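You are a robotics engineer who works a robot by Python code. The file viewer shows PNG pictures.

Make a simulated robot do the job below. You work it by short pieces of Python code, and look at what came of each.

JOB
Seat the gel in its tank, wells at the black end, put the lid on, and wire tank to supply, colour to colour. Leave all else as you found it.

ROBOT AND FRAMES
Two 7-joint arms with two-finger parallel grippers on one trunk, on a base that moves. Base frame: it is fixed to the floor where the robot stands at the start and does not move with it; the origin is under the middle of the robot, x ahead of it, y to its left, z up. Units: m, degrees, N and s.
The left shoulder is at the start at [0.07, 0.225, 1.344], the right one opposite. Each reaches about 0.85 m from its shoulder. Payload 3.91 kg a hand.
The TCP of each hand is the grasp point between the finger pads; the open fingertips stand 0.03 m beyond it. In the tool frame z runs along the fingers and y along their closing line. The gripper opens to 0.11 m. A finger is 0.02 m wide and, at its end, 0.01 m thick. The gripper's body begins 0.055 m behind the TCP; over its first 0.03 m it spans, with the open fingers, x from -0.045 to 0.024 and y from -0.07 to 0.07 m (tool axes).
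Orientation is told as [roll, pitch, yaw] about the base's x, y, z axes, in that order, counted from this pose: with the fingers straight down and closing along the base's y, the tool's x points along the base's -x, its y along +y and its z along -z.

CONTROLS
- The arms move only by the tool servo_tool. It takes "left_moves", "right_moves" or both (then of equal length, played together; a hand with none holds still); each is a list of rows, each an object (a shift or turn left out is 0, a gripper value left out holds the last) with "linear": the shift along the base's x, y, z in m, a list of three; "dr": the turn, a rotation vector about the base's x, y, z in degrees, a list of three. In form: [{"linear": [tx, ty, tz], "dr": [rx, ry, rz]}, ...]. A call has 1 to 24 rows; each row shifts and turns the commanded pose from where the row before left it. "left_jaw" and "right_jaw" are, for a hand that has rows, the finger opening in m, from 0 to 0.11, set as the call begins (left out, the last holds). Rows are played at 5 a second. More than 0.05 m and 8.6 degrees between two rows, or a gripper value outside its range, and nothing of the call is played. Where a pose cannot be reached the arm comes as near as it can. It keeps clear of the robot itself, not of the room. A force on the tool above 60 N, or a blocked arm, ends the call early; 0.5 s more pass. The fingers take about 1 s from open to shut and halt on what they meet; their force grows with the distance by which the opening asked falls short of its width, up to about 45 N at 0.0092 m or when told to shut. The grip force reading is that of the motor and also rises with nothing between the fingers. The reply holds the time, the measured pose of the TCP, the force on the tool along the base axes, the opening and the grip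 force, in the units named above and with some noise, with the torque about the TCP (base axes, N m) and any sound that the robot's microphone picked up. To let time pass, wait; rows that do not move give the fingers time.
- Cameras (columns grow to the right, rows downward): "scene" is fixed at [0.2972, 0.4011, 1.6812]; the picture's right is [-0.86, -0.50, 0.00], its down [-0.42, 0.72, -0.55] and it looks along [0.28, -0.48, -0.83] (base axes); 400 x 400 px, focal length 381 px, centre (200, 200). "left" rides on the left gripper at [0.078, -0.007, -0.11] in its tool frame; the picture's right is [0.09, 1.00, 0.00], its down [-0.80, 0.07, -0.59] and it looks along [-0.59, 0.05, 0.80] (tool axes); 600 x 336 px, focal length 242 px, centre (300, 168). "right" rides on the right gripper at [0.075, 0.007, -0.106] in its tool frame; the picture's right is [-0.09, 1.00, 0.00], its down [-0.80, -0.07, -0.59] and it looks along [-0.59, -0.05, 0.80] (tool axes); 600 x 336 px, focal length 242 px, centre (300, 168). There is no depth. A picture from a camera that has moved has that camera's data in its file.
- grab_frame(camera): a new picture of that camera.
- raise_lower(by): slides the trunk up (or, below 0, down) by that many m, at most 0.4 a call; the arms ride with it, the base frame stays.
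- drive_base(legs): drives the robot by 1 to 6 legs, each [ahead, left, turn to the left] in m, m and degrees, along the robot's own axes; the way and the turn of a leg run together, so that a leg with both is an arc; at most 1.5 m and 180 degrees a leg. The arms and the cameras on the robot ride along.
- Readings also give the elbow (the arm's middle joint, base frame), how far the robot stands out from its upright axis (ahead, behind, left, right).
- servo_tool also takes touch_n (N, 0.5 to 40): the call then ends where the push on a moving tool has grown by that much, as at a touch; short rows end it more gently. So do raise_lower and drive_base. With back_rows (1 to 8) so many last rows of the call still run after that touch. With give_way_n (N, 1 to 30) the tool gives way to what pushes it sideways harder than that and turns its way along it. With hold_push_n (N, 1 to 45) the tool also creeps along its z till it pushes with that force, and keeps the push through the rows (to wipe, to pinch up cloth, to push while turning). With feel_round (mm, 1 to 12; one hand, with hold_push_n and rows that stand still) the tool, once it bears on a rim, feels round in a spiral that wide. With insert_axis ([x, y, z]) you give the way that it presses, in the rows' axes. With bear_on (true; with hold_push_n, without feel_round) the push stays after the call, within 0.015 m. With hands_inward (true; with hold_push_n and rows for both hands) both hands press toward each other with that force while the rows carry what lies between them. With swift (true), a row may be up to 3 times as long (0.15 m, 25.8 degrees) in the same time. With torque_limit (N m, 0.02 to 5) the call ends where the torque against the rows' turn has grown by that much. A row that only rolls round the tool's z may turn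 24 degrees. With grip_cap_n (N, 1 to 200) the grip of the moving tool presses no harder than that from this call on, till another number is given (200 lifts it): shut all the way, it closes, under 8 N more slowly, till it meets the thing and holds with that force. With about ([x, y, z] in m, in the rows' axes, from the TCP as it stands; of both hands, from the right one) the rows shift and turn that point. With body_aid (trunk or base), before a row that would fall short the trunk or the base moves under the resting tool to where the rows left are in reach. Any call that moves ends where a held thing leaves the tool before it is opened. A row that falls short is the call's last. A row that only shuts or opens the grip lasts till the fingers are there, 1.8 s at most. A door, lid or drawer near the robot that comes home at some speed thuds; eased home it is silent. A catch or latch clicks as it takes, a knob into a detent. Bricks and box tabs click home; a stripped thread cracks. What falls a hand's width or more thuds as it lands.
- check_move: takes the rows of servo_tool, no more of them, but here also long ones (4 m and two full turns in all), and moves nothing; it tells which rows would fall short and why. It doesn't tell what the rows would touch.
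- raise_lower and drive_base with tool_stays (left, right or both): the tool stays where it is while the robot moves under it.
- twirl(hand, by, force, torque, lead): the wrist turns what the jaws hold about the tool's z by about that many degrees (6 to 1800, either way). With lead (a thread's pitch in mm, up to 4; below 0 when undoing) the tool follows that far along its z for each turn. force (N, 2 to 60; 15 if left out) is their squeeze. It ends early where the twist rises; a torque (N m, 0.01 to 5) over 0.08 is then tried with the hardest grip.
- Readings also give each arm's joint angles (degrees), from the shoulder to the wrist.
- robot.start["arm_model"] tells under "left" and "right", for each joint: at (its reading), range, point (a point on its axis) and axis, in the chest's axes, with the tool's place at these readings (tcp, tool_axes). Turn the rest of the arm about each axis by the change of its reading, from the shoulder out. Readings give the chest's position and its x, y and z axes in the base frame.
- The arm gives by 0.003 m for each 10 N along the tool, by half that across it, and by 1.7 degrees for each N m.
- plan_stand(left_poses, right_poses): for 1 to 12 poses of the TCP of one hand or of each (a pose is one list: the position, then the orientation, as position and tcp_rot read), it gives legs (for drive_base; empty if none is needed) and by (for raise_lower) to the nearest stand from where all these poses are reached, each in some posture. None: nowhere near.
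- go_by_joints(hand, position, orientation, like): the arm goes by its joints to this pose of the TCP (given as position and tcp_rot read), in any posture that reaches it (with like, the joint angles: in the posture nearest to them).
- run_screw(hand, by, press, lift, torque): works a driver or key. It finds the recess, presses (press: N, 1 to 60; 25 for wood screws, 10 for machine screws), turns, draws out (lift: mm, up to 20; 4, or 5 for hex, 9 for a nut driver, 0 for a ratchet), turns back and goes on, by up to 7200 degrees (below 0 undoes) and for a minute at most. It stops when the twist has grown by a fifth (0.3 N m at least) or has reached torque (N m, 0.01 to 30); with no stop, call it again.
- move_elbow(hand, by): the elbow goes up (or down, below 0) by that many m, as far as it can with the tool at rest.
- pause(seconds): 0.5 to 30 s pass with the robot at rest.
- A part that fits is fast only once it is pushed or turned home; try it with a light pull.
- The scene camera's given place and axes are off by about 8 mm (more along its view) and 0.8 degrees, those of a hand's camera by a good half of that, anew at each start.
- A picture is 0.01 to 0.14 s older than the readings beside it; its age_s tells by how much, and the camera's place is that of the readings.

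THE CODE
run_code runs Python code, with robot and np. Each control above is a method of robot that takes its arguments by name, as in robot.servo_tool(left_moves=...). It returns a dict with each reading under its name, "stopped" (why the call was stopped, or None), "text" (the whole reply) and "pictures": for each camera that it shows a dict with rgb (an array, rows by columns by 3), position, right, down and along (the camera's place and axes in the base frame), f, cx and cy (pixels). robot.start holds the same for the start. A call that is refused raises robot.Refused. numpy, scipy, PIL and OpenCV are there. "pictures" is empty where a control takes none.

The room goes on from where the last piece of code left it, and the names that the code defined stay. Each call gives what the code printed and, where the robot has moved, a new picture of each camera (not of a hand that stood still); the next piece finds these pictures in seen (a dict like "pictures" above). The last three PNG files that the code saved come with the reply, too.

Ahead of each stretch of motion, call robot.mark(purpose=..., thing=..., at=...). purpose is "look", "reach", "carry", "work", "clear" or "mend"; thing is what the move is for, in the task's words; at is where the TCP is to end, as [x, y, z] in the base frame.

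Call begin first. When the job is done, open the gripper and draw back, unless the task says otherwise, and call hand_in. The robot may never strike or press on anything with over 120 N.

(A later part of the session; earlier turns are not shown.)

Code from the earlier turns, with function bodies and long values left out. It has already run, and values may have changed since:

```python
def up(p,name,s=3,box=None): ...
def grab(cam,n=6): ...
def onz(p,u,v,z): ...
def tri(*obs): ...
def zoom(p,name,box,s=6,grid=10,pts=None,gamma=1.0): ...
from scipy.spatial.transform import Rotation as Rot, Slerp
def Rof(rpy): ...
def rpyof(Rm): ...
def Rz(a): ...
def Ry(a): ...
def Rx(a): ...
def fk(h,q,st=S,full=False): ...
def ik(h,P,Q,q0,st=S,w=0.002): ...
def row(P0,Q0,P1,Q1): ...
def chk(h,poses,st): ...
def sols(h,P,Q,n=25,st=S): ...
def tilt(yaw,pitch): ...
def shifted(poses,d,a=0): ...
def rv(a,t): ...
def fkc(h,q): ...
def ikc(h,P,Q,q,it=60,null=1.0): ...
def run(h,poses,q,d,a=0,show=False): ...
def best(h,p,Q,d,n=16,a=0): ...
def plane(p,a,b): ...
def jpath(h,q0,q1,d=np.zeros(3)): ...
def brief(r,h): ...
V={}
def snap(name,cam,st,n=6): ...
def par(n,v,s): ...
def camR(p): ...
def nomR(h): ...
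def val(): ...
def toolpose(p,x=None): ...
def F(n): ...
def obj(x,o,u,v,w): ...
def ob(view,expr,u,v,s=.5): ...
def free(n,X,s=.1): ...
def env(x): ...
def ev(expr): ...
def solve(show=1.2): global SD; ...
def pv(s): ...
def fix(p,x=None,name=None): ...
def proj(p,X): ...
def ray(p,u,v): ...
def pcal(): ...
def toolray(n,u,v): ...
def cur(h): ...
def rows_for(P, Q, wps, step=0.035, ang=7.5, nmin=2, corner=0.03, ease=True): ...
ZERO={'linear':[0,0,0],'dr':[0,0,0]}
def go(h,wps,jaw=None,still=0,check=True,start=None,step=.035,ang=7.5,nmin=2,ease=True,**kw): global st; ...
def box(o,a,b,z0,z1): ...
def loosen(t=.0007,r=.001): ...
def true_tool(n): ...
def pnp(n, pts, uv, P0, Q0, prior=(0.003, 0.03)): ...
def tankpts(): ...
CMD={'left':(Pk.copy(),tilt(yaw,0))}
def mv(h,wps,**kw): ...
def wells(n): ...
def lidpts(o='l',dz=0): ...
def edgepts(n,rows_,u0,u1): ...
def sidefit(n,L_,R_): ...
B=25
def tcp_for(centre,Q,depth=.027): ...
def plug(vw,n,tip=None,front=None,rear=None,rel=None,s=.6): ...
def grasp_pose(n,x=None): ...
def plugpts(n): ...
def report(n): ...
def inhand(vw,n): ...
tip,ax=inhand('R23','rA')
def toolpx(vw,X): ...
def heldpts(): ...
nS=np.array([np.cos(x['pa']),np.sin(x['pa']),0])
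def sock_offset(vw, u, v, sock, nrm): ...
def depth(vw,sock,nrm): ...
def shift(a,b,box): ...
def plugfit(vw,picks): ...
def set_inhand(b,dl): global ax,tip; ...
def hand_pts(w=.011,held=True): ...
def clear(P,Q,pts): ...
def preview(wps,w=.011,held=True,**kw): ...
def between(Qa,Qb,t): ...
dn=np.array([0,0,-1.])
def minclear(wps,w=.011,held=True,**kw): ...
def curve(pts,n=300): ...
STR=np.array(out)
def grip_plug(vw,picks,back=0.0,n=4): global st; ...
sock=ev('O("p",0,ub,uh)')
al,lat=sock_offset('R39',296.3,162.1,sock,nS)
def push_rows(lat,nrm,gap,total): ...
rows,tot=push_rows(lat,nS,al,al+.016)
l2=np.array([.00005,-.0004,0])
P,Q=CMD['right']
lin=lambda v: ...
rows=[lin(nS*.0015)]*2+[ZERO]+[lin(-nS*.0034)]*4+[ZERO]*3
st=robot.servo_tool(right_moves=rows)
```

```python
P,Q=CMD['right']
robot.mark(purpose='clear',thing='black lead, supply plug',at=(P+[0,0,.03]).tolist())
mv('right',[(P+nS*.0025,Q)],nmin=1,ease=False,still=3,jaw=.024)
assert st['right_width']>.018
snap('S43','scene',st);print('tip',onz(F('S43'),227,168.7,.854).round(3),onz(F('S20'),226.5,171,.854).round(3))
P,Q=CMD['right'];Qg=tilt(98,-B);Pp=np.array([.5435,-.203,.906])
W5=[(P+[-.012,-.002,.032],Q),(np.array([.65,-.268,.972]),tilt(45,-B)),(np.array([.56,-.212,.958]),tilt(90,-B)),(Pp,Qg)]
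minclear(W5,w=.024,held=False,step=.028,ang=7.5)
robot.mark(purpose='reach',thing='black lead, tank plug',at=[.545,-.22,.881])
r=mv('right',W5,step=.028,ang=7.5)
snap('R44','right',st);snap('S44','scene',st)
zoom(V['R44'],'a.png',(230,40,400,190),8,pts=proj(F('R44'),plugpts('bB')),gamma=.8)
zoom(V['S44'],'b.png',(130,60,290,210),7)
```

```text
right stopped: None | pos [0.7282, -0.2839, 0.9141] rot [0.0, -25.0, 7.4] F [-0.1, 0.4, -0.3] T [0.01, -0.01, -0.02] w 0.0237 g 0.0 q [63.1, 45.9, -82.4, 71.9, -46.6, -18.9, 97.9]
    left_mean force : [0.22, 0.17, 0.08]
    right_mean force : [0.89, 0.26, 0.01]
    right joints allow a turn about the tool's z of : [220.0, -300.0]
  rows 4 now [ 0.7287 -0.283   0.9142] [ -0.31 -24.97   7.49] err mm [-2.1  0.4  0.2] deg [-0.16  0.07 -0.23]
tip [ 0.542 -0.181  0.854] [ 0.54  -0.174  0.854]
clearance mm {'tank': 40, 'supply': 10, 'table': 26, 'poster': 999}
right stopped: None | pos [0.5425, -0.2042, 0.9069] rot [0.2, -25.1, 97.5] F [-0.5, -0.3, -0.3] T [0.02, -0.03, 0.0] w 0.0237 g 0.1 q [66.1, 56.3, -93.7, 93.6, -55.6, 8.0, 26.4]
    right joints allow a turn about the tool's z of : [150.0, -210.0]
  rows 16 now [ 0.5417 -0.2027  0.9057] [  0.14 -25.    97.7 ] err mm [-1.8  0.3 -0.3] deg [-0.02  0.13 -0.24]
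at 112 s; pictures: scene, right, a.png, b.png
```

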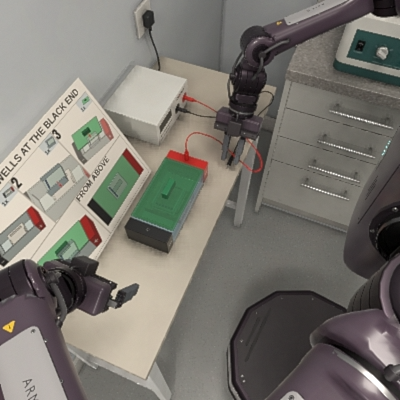

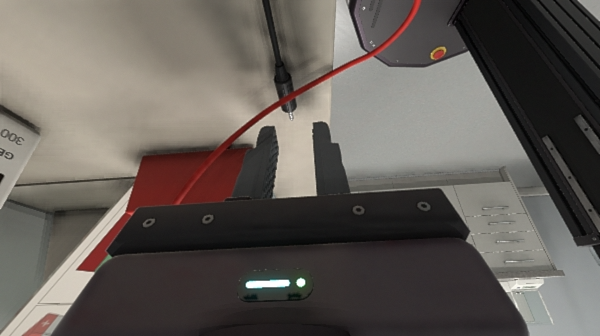

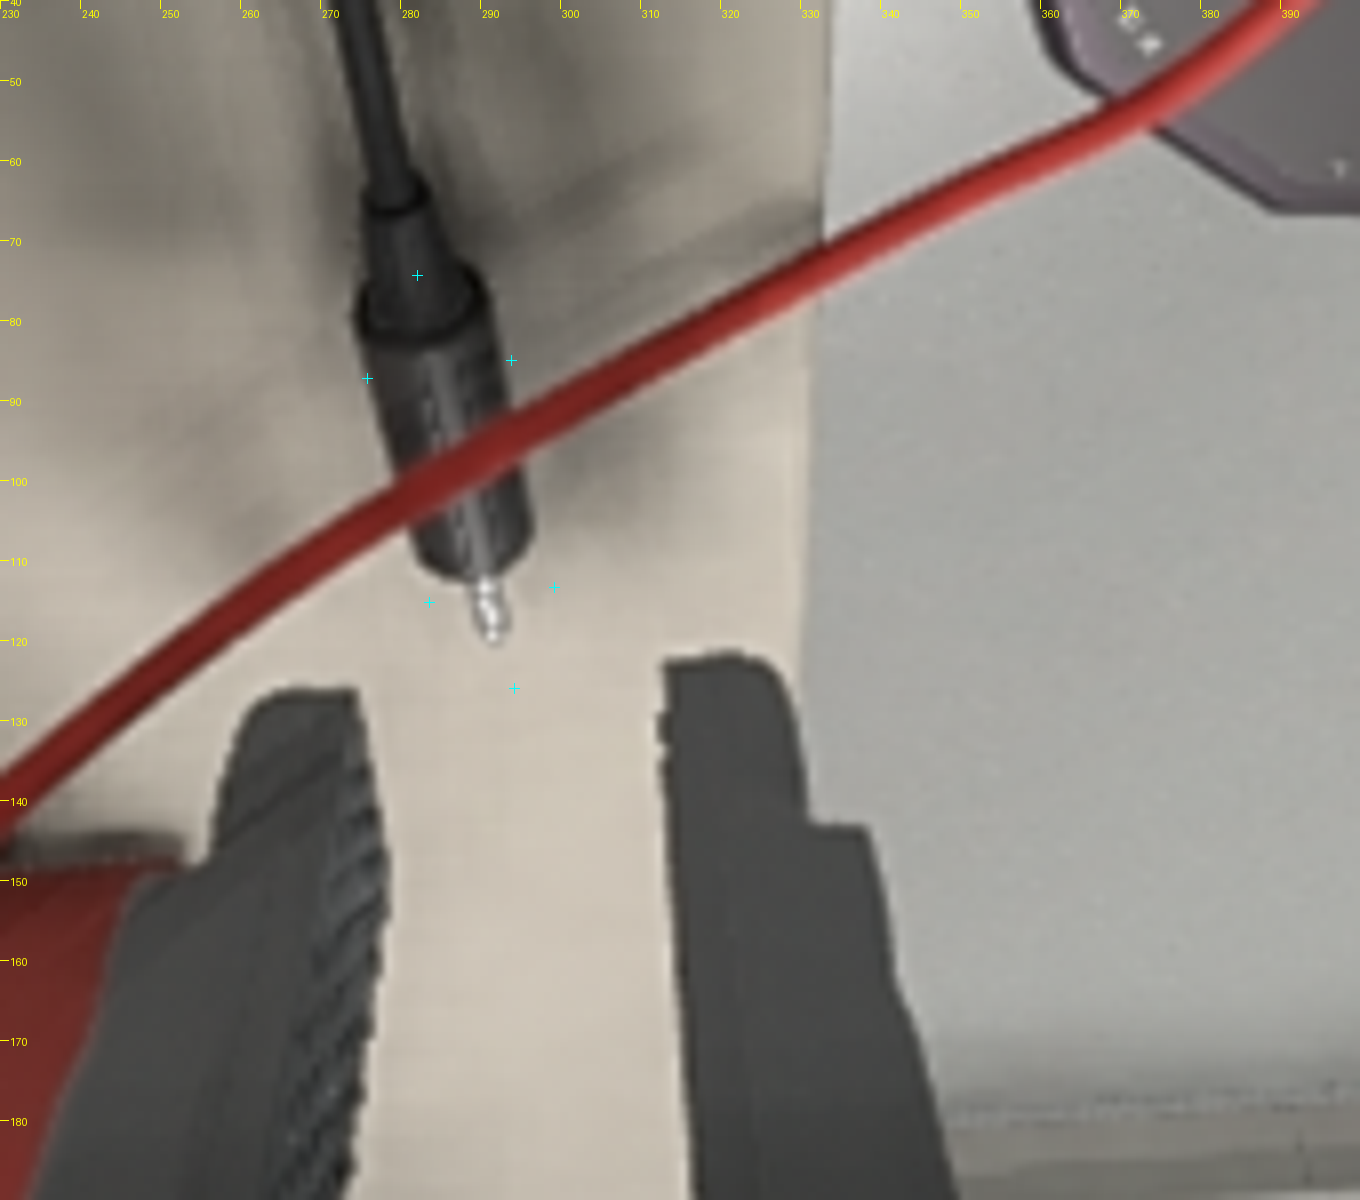

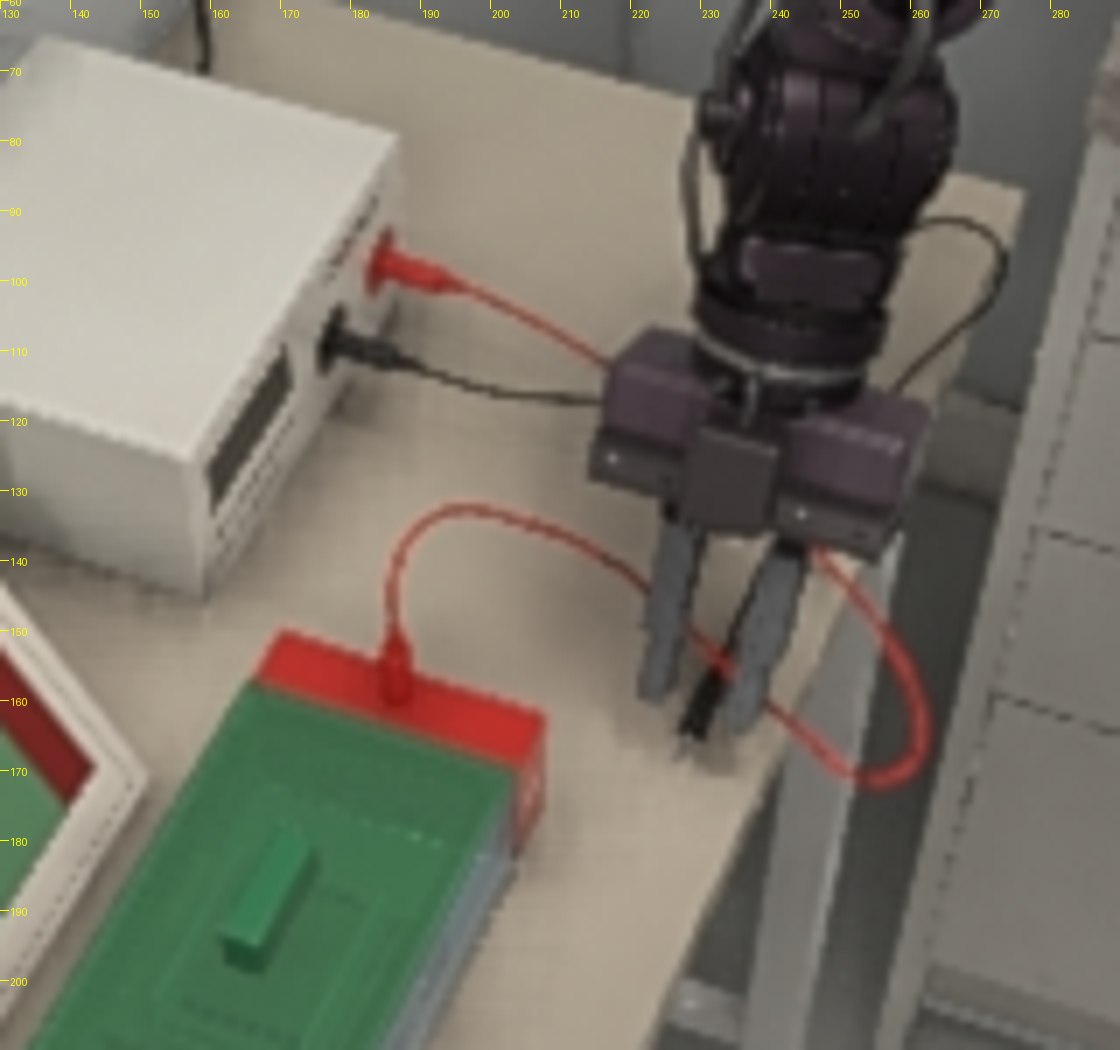

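```python
Pg,Qg=plugfit('R44',np.array([(291.8,120),(289.2,106.5),(282.3,77.3),(279.3,63.8)]))
dv=-np.r_[Qg[:2,0]/np.linalg.norm(Qg[:2,0]),0];Pg=Pg-.0025*dv
P,Q=CMD['right'];T_=P+Pg-toolpose(V['R44'])[0];print(Pg,T_)
mv('right',[(np.r_[(T_+.013*dv)[:2],.888],Qg),(np.r_[T_[:2],.8845],Qg)],step=.01)
snap('R45','right',st)
zoom(V['R45'],'a.png',(230,70,400,200),8,pts=toolpx('R45',heldpts()),gamma=.7)
```

```text
plug [ 0.5459 -0.2068] 99.4 px 0.8
[ 0.54822541 -0.22115093  0.88102269] [ 0.55005508 -0.22143142  0.88129932]
right stopped: None | pos [0.5487, -0.2226, 0.8856] rot [0.3, -25.1, 98.8] F [-0.4, 0.3, 0.2] T [0.0, 0.01, 0.04] w 0.0237 g 0.0 q [65.0, 55.0, -94.7, 87.8, -54.8, 10.3, 21.2]
    right joints allow a turn about the tool's z of : [160.0, -210.0]
  rows 5 now [ 0.5485 -0.2226  0.8852] [  0.23 -24.97  99.02] err mm [-1.5 -1.2  0.7] deg [-0.06  0.2  -0.24]
at 114 s; pictures: scene, right, a.png
```

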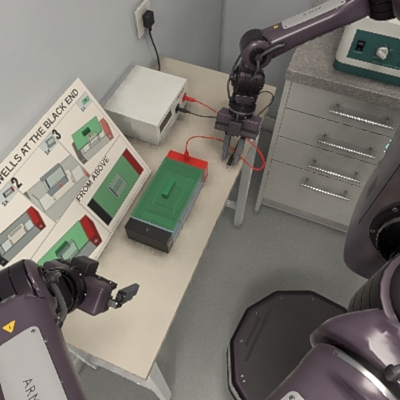

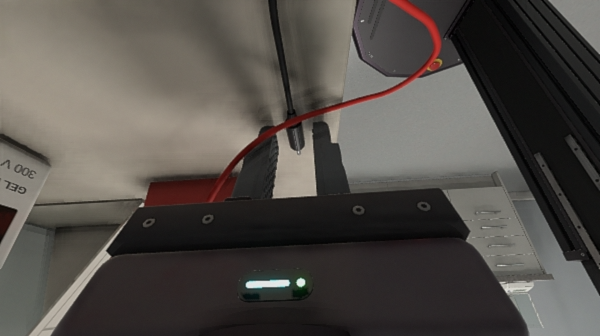

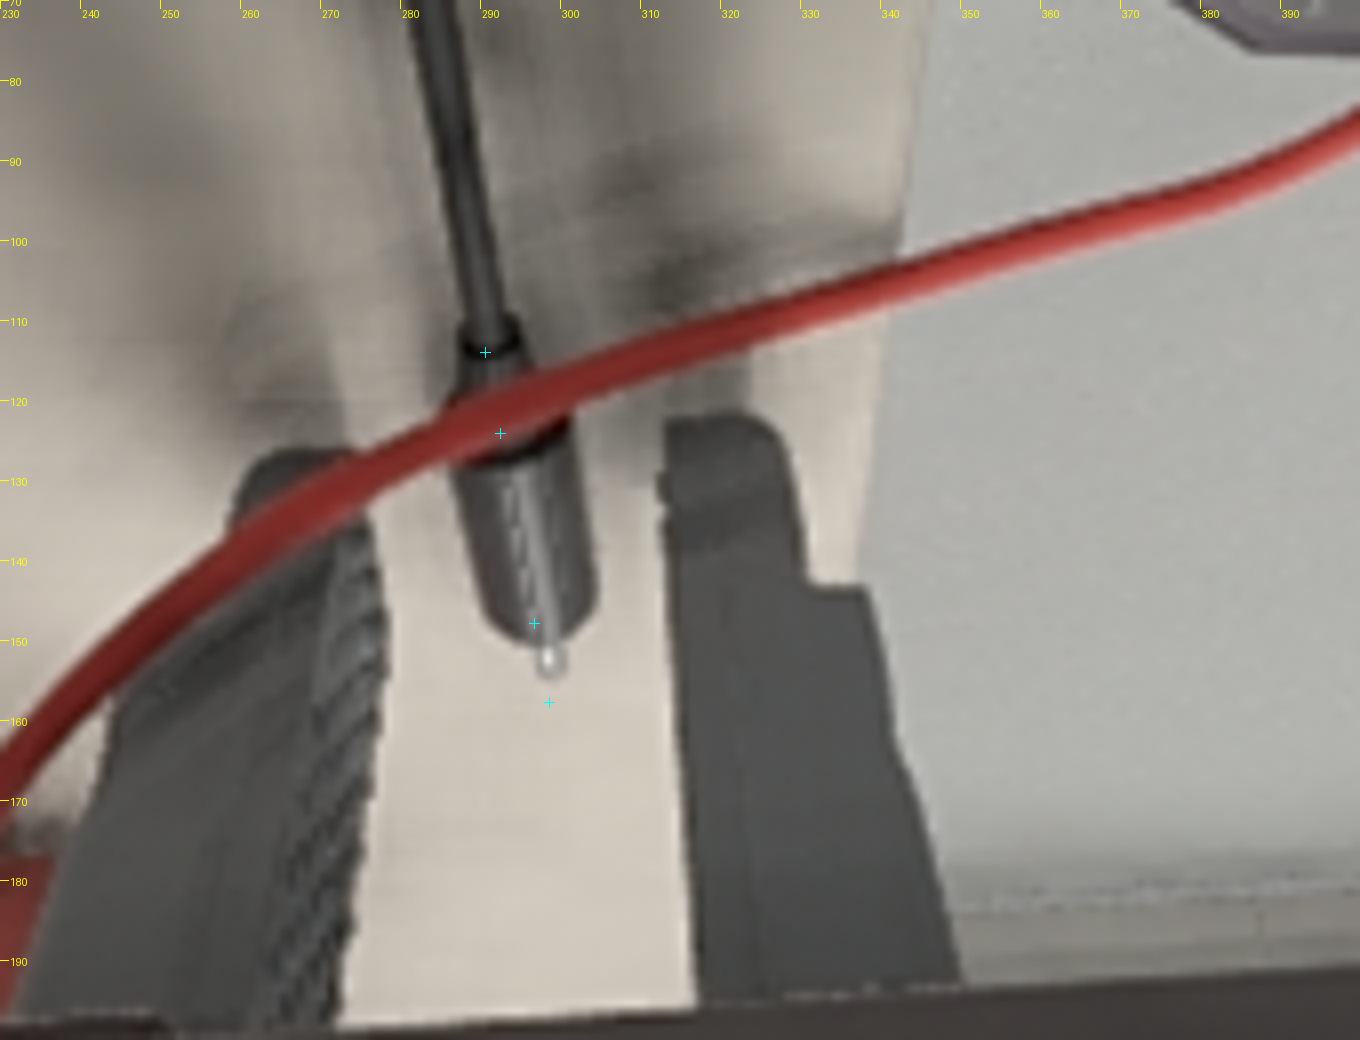

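```python
grip_plug('R45',[(298.8,154.4),(297.3,144.7),(293.3,121.8),(291.3,111)],back=.0025,n=3)
snap('R46','right',st)
zoom(V['R46'],'a.png',(250,100,350,200),12,grid=5,pts=toolpx('R46',heldpts()),gamma=.55)
```

```text
plug [ 0.5459 -0.2084] 99.0 px 0.6
shift [-0.3 -0.1 -4.1]
right stopped: stopped in row 3 (right hand): the force on the tool changed by as much as was asked; the commanded pose now lies on the row's line, as far along as the tool got | pos [0.5484, -0.2221, 0.8819] rot [0.3, -25.1, 98.8] F [-0.8, 0.2, -0.2] T [-0.02, 0.0, -0.01] w 0.0237 g 0.1 q [64.5, 54.6, -94.8, 87.2, -54.5, 10.2, 21.0]
    right joints allow a turn about the tool's z of : [160.0, -210.0]
    stopped in row 3 (right hand) : the force on the tool changed by as much as was asked; the commanded pose now lies on the row's line, as far along as the tool got
  rows 3 now [ 0.5488 -0.2227  0.8807] [  0.26 -24.91  98.95] err mm [-0.9 -1.1  3.2] deg [-0.12  0.22  0.04]
right stopped: None | pos [0.5483, -0.2217, 0.8818] rot [0.4, -25.0, 98.6] F [0.4, -0.2, -0.6] T [0.03, 0.02, -0.02] w 0.0101 g 44.6 q [64.5, 54.6, -94.8, 87.2, -54.5, 10.2, 21.0]
    left_mean force : [0.18, -0.08, -0.02]
    right_mean force : [0.01, 0.02, 0.87]
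    right joints allow a turn about the tool's z of : [160.0, -210.0]
at 116 s; pictures: scene, right, a.png
```

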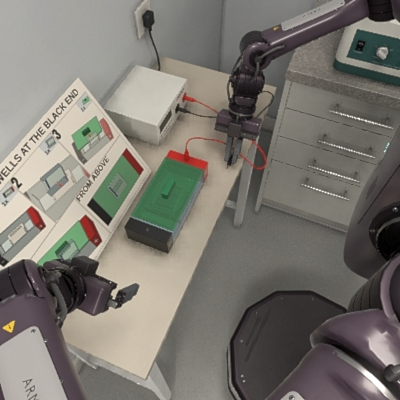

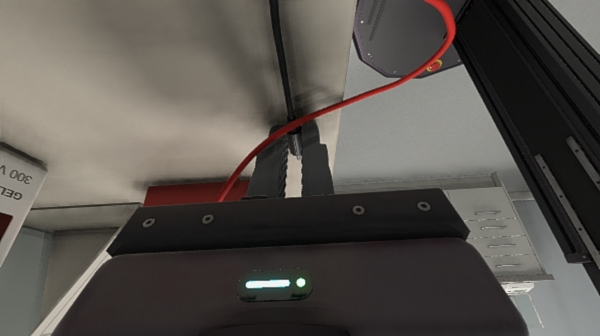

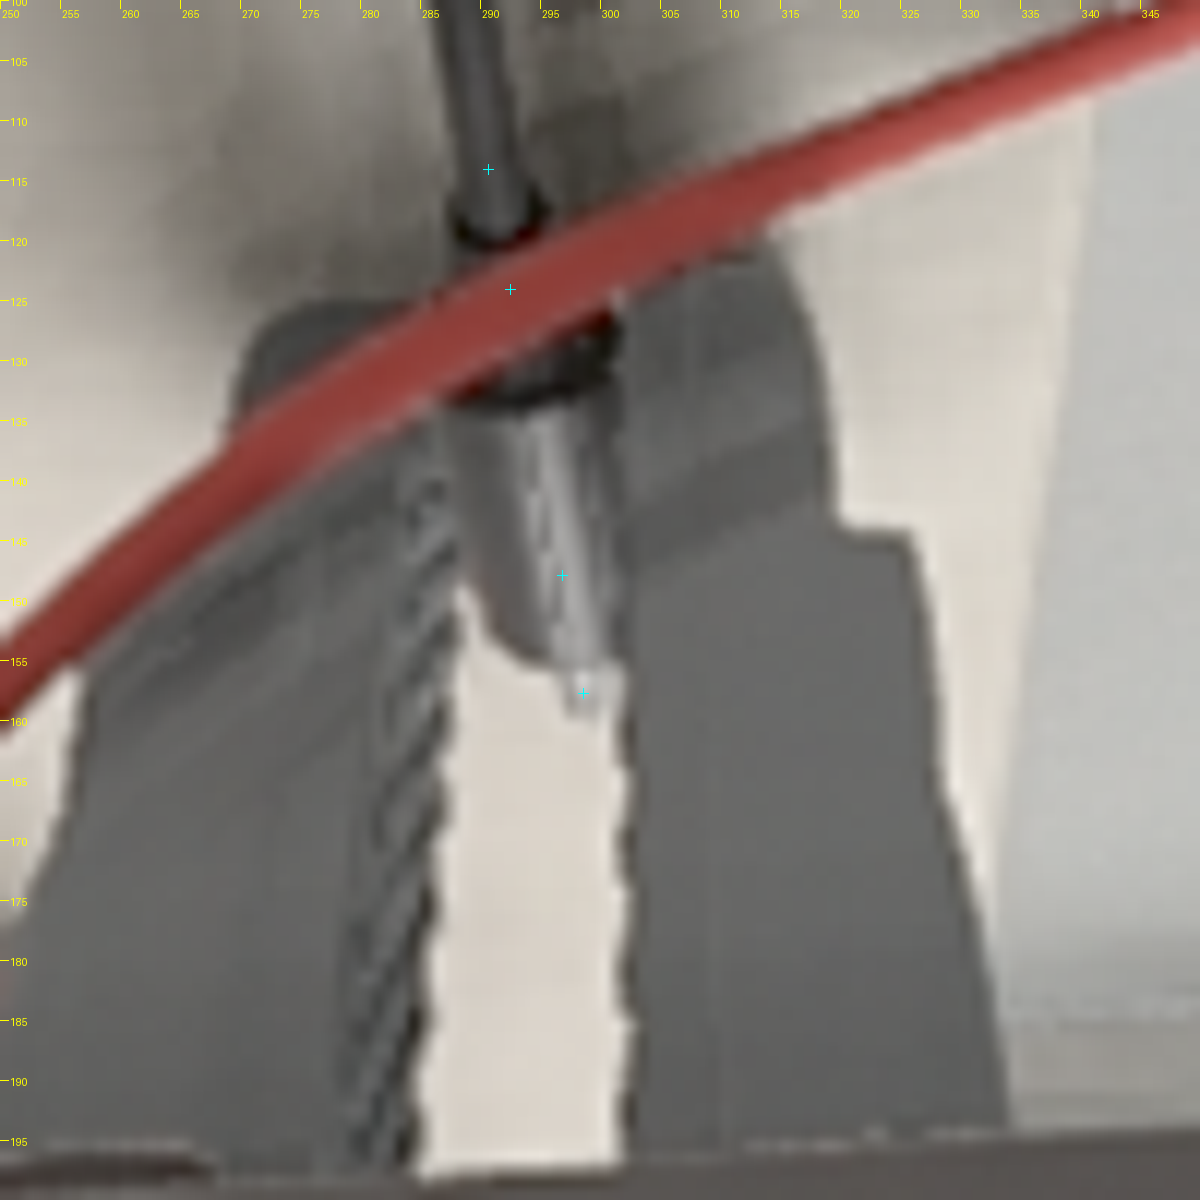

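```python
set_inhand(25.0,.0022);print(toolpx('R46',heldpts()).round(1))
sock=ev('T(0,Ls,H)');Qs=tilt(215,65);Ps=sock-Qs@tip;P,Q=CMD['right'];print(Ps)
Wa=[(P+[-.002,.015,.025],Q),(np.array([.532,-.15,.962]),between(Q,Qs,.15)),(np.array([.535,-.05,.985]),between(Q,Qs,.55))]
Wb=[(Ps+[-.012,-.03,.038],between(Q,Qs,.93)),(Ps+[0,0,.02],Qs),(Ps+[0,0,.006],Qs)]
minclear(Wa+Wb,step=.03,ang=8)
rows=rows_for(P,Q,Wa+Wb,step=.03,ang=8);print(len(rows),robot.check_move(right_moves=rows[:24])['text'])
ARC=np.r_[STR[:4],[[.628,-.117,z] for z in(.92,.94,.96)],[[.63,-.13,.975],[.63,-.15,.975]]]
p_,q_=P,Q;dm=[]
for r_ in rows:
    p_=p_+r_['linear'];q_=Rot.from_rotvec(r_['dr'],degrees=True).as_matrix()@q_;X=hand_pts()@q_.T+p_;dm.append(round(1000*np.linalg.norm(X[:,None]-ARC[None],axis=2).min()))
print(dm);print(clear(Ps+dn*.0144,Qs,hand_pts(.016,False)))
```

```text
[[298.8 159. ]
 [297.1 149.3]
 [292.8 125.9]
 [291.1 116.1]]
[0.57847611 0.08550735 0.94934681]
clearance mm {'tank': 6, 'supply': 129, 'table': 13, 'poster': 109}
20 every row is in reach
[19, 31, 45, 54, 66, 69, 71, 75, 83, 88, 90, 96, 103, 112, 111, 112, 116, 120, 125, 124]
{'tank': 1, 'supply': 225, 'table': 65, 'poster': 102}
at 116 s; pictures: scene
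```

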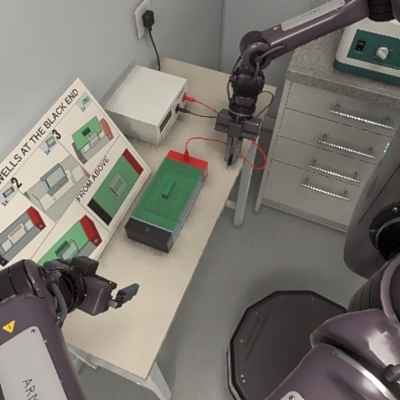

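```python
robot.mark(purpose='carry',thing='black lead, tank plug',at=Ps.tolist())
r=mv('right',Wa,step=.026,ang=7.5)
snap('S47','scene',st)
zoom(V['S47'],'b.png',(110,50,310,270),5.5)
```

```text
right stopped: None | pos [0.5327, -0.0493, 0.9856] rot [-28.0, 22.8, 152.0] F [-0.4, 0.7, 0.7] T [0.01, -0.04, -0.02] w 0.0101 g 44.2 q [74.2, 42.9, -102.6, 122.1, -43.9, -47.0, -9.0]
    right joints allow a turn about the tool's z of : [340.0, -190.0]
  rows 13 now [ 0.5332 -0.0495  0.9852] [-28.11  23.04 152.06] err mm [-1.8  0.5  0.2] deg [ 0.25 -0.11  0.  ]
at 119 s; pictures: scene, right, b.png
```

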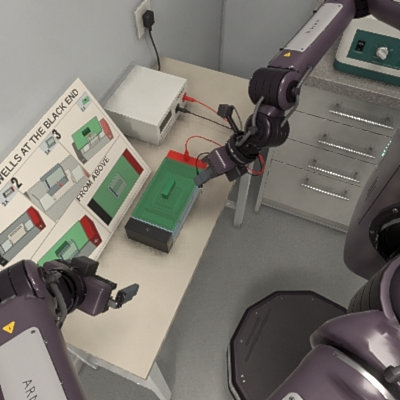

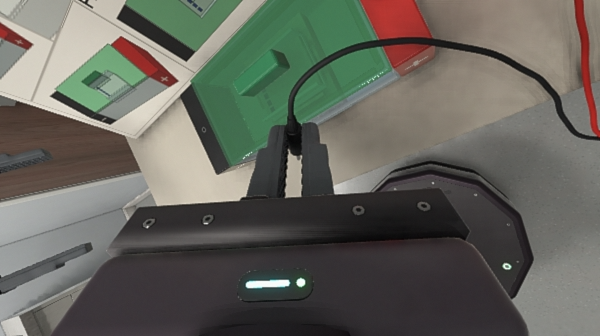

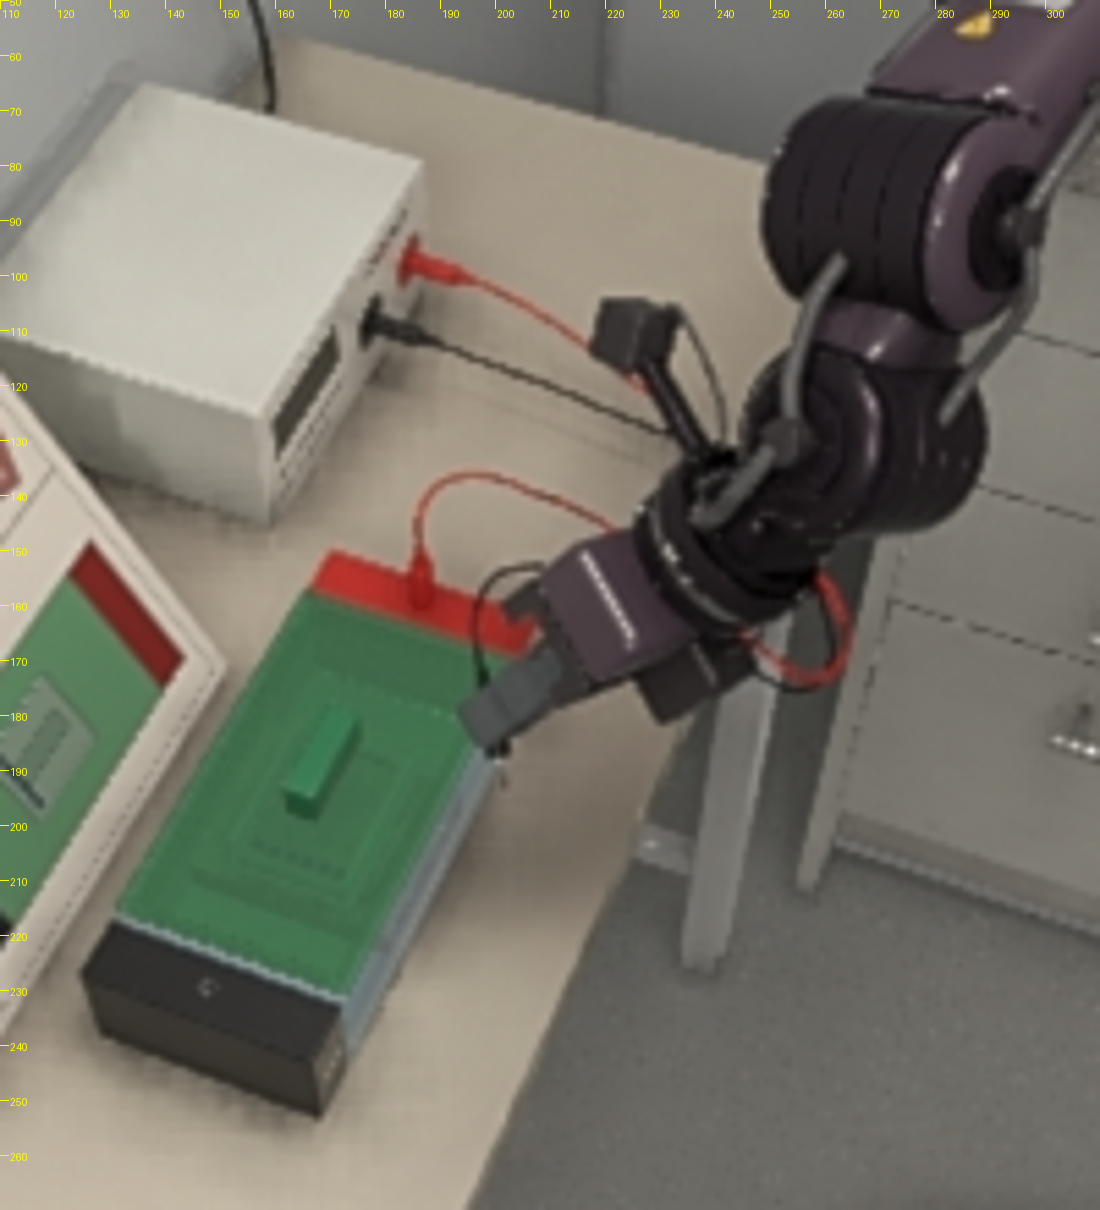

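```python
r=mv('right',Wb,step=.02,ang=7)
if r:
    snap('R48','right',st);snap('S48','scene',st);snap('L48','left',st)
    P,Q=toolpose(V['R48'])
    zoom(V['R48'],'a.png',(250,100,350,200),12,grid=5,pts=np.r_[toolpx('R48',heldpts()),[proj(F('R48'),sock)]],gamma=.6)
    zoom(V['S48'],'b.png',(110,50,310,270),5.5)
    zoom(V['L48'],'c.png',(260,110,340,180),14,grid=5,pts=[proj(F('L48'),sock),proj(F('L48'),P+Q@tip)],gamma=.7)
```

```text
right stopped: None | pos [0.5767, 0.0863, 0.9547] rot [-1.1, 64.9, -145.9] F [0.0, 0.4, -0.1] T [-0.01, 0.01, -0.03] w 0.0101 g 45.1 q [79.3, 12.3, -138.6, 99.4, 31.5, -50.7, -87.3]
    right joints allow a turn about the tool's z of : [360.0, -100.0]
  rows 11 now [0.5772 0.0872 0.9557] [  -0.85   65.03 -145.5 ] err mm [-1.2  1.7  0.3] deg [0.31 0.18 0.28]
at 122 s; pictures: scene, right, a.png, b.png, c.png
```

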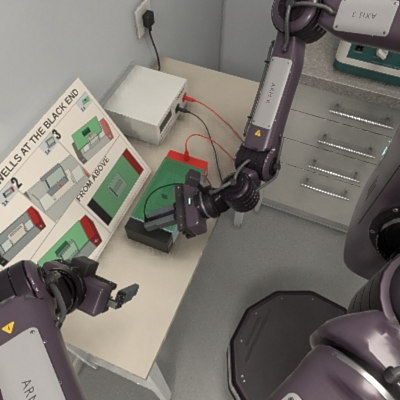

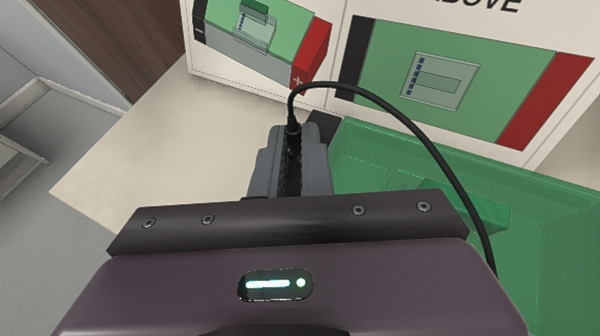

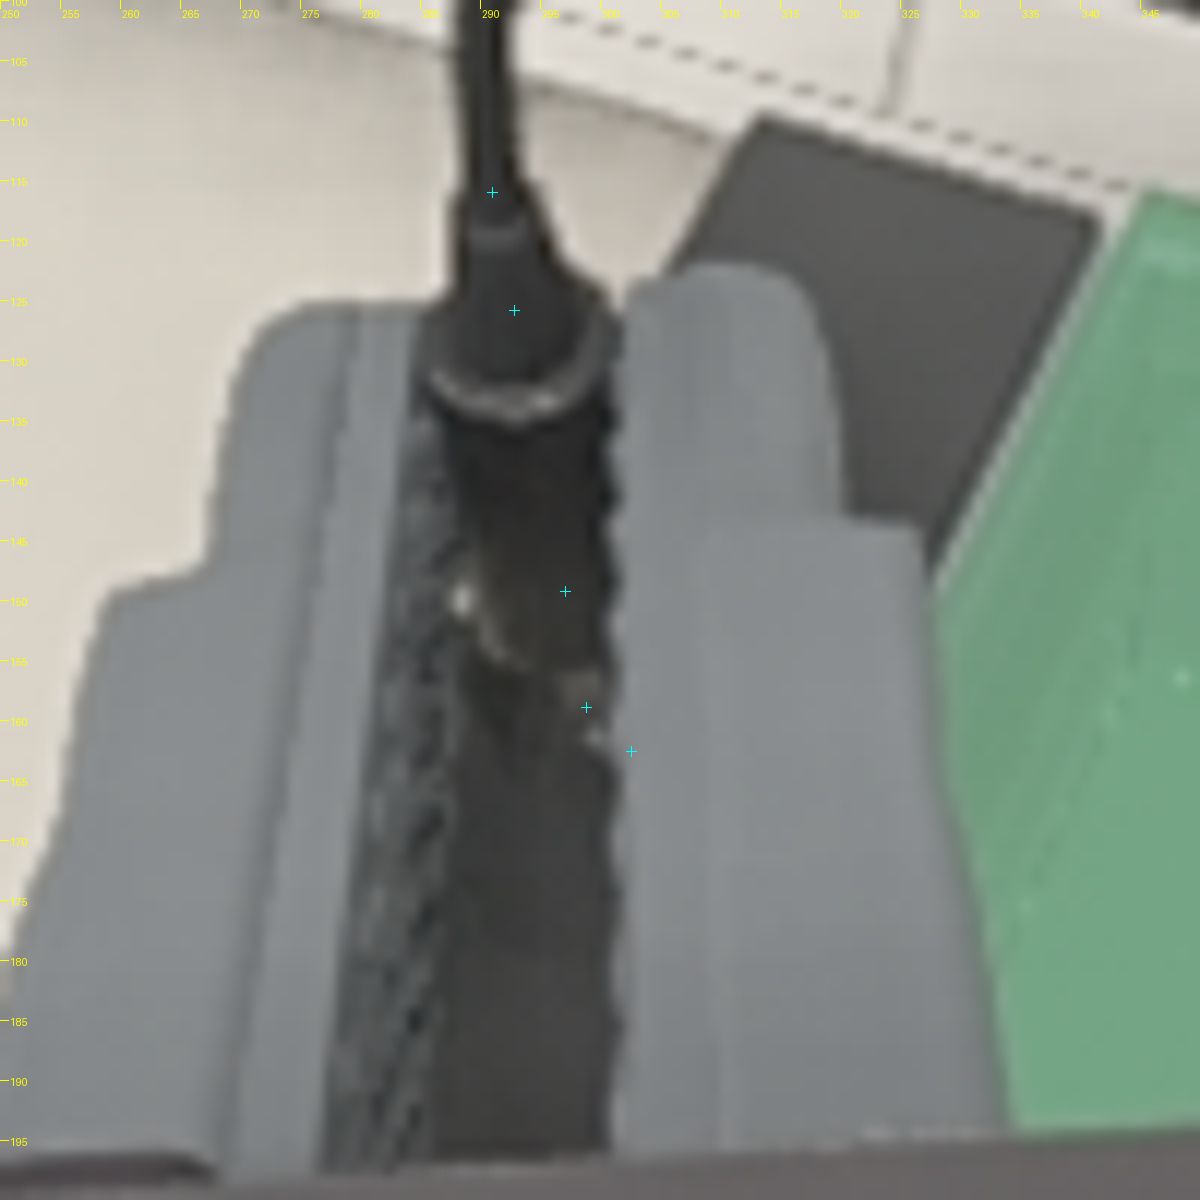

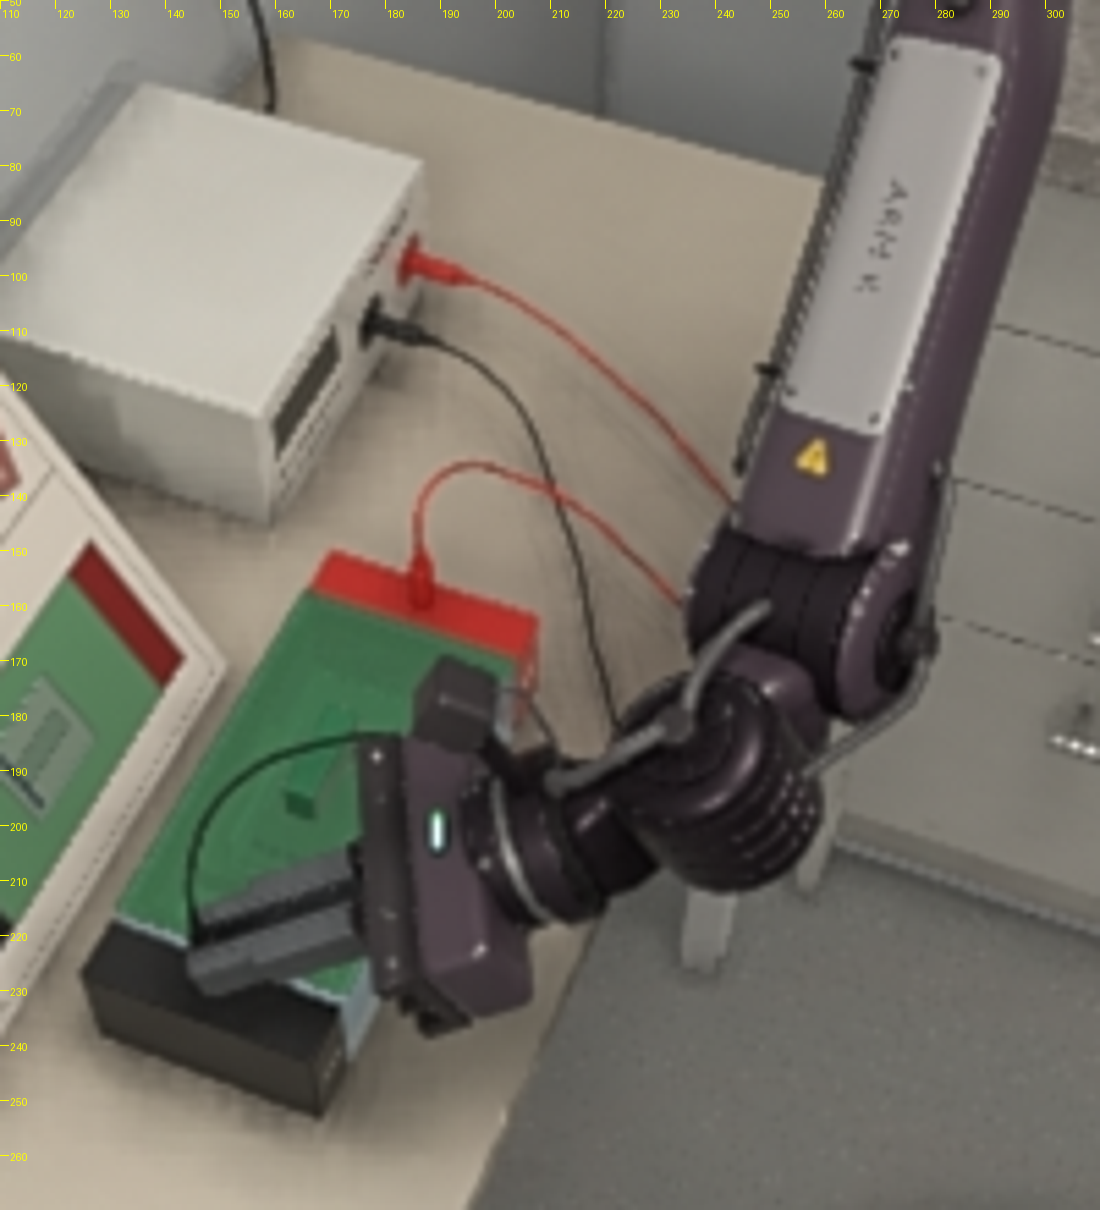

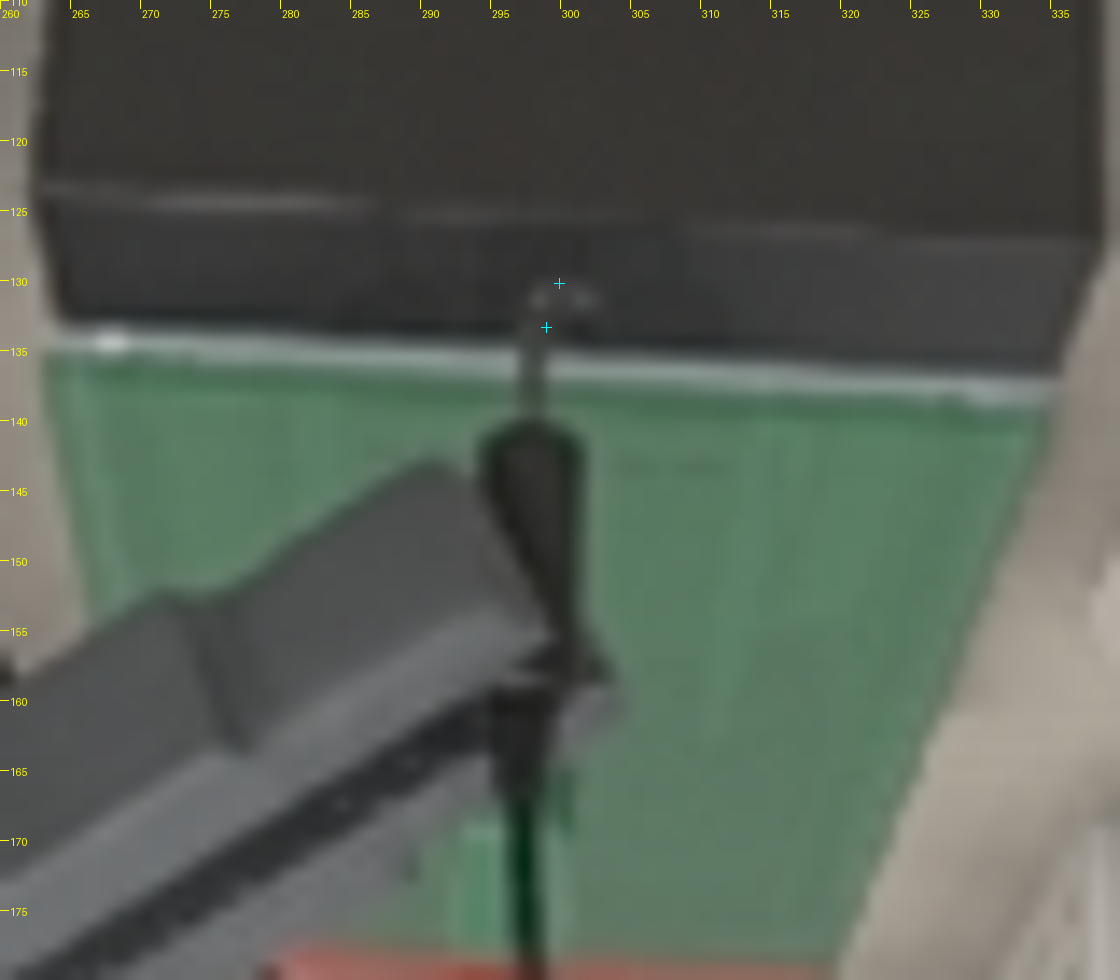

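```python
c=F('R48');print('corners pred',proj(c,[ev('T(W,Lo,H)'),ev('T(W,Li,H)')]).round(1),'seen (313.3,109.2) (342,118)')
print('R32 corners pred',proj(F('R32'),[ev('T(W,-Li,H)'),ev('T(0,-Ls,H)')]).round(1),'seen (323.8,115) (299.7,162.9)')
al,lat=sock_offset('R48',302.8,161.3,sock,dn)
cl=F('L48');rt=np.array(cl['right']);dist=(sock-cl['position'])@cl['along'];dL=(300.4-298.3)*dist/242.3
Qh=toolpose(V['R48'])[1];side=Qh[:,1];print('left cam says',round(dL*1000,1),'along',rt.round(2),'; right cam says',round(lat@rt*1000,1),' side',side.round(2),round(lat@side*1000,1))
lat2=np.r_[np.linalg.solve(np.array([rt[:2],side[:2]]),[dL,lat@side]),0];print((lat2*1000).round(1))
```

```text
corners pred [[313.4 111.3]
 [342.6 120.3]] seen (313.3,109.2) (342,118)
R32 corners pred [[323.2 115.6]
 [299.4 164.2]] seen (323.8,115) (299.7,162.9)
gap 6.3 lateral mm [ 2.6 -1.5  0. ] axis [-0.003  0.005 -1.   ]
left cam says 3.0 along [ 0.98  0.17 -0.04] ; right cam says 2.3  side [ 0.58 -0.82 -0.01] 2.7
[ 3.2 -1.   0. ]
at 122 s; pictures: none, as the robot has not moved
```

```python
P,Q=CMD['right'];lat=np.array([.0031,-.0013,0])
robot.mark(purpose='work',thing='black lead, tank plug',at=(P+dn*.02).tolist())
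rows,tot=push_rows(lat,dn,al,al+.016)
st=robot.servo_tool(right_moves=rows,touch_n=8);brief(st,'right')
CMD['right']=cur('right') if st['stopped'] else (P+tot,Q)
snap('R49','right',st);snap('L49','left',st);depth('R49',sock,dn)
zoom(V['R49'],'a.png',(270,120,330,180),18,grid=5,pts=toolpx('R49',heldpts()),gamma=.5)
zoom(V['L49'],'c.png',(275,115,325,160),20,grid=5,gamma=.6)
```

```text
right stopped: stopped in row 9 (right hand): the force on the tool changed by as much as was asked; the commanded pose now lies on the row's line, as far along as the tool got | pos [0.5794, 0.0844, 0.9429] rot [-2.0, 65.1, -146.4] F [-0.8, 2.0, 0.7] T [0.06, 0.06, 0.03] w 0.0101 g 45.1 q [69.4, 18.1, -129.5, 96.9, 33.1, -45.1, -99.7]
    right joints allow a turn about the tool's z of : [330.0, -100.0]
    stopped in row 9 (right hand) : the force on the tool changed by as much as was asked; the commanded pose now lies on the row's line, as far along as the tool got
tip depth mm 8.0 6.4 lat [1.4 1.5 0. ] [ 0.5 -0.4  0. ]
at 124 s; pictures: scene, right, a.png, c.png
```

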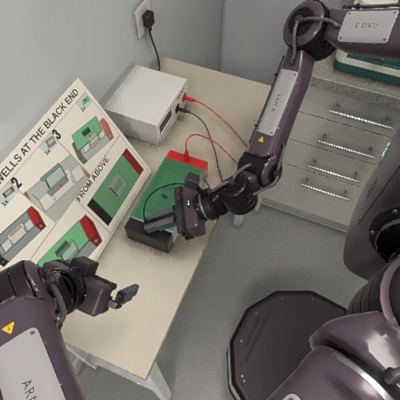

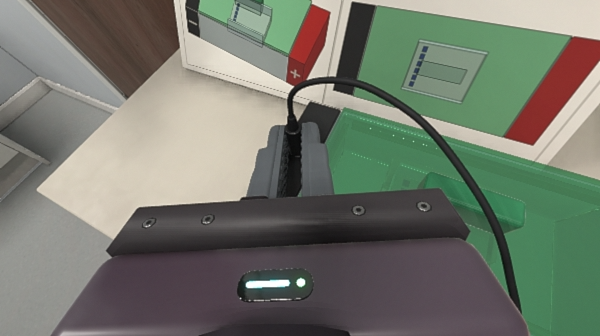

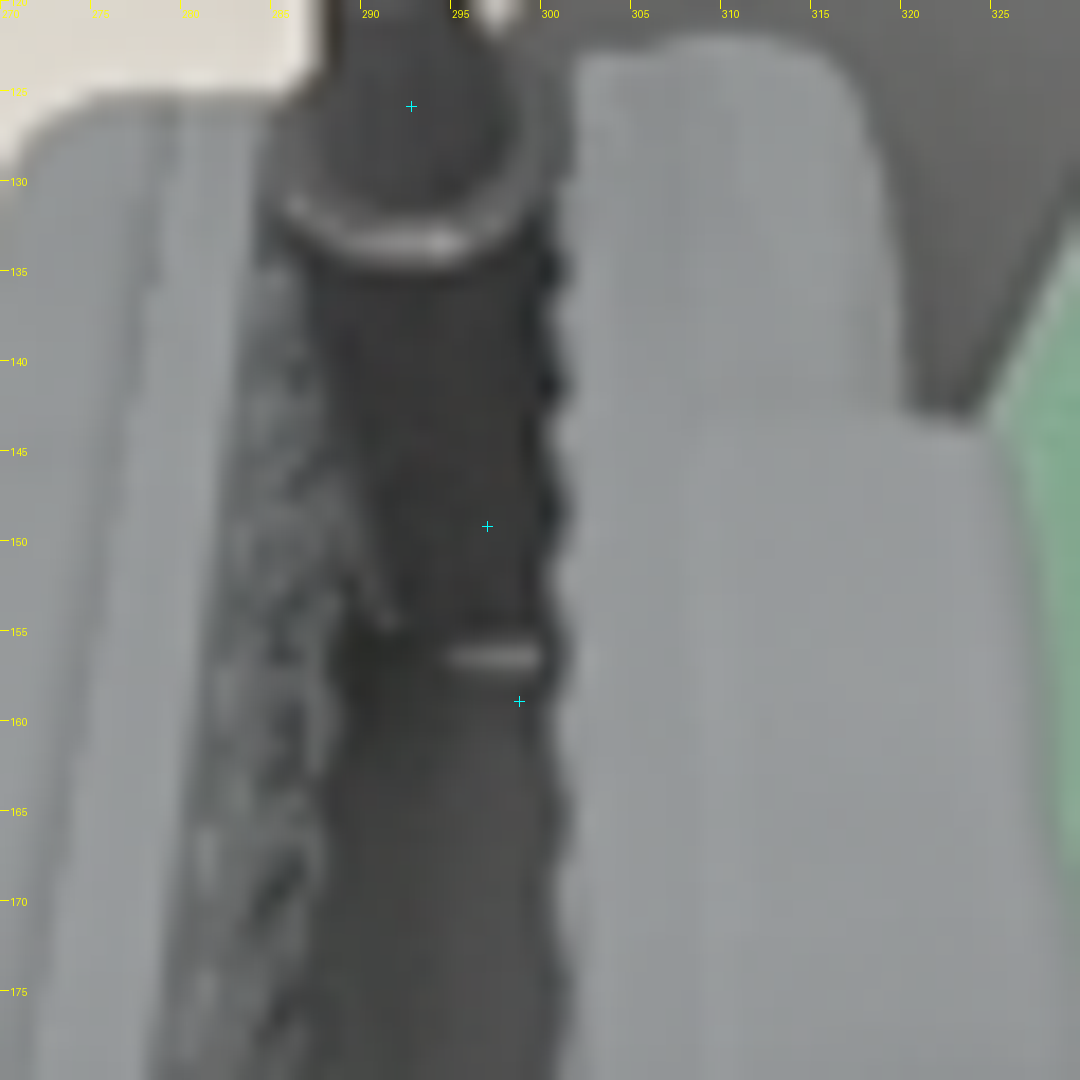

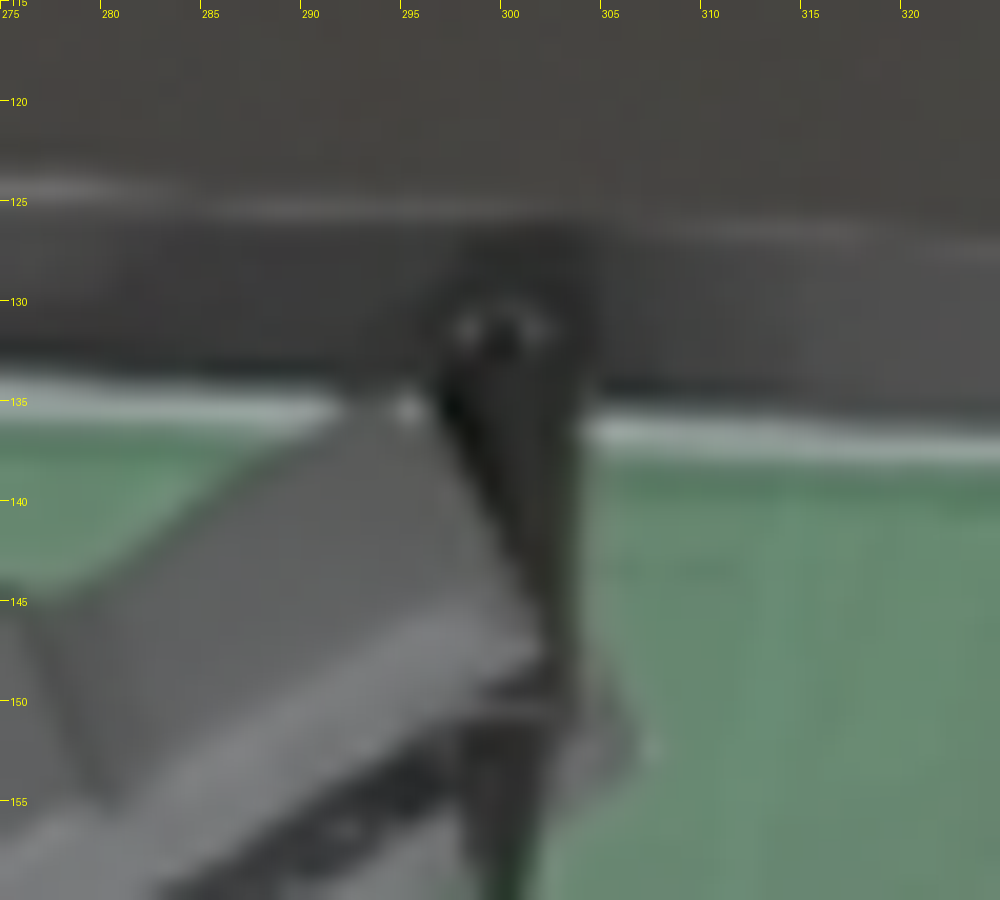

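```python
P,Q=CMD['right']
mv('right',[(P+dn*.0135,Q)],nmin=9,ease=False,touch_n=18)
snap('R50','right',st);snap('L50','left',st);depth('R50',sock,dn)
zoom(V['R50'],'a.png',(250,90,370,200),10,grid=5,pts=toolpx('R50',heldpts()),gamma=.5)
zoom(V['L50'],'c.png',(275,115,325,160),20,grid=5,gamma=.6)
```

```text
right stopped: None | pos [0.5798, 0.0852, 0.9384] rot [-1.7, 65.7, -146.2] F [-3.9, -0.9, 16.2] T [0.2, -0.27, 0.03] w 0.0101 g 44.9 q [66.6, 18.5, -127.5, 95.2, 33.8, -43.7, -102.5]
    right joints allow a turn about the tool's z of : [320.0, -90.0]
    heard : snap
  rows 9 now [0.5804 0.0852 0.9374] [  -1.37   65.74 -145.92] err mm [ 0.2 -1.1  9.7] deg [ 0.16 -0.47 -0.13]
tip depth mm 11.6 10.6 lat [2.  0.4 0. ] [1.4 0.5 0. ]
at 126 s; pictures: scene, right, a.png, c.png
```

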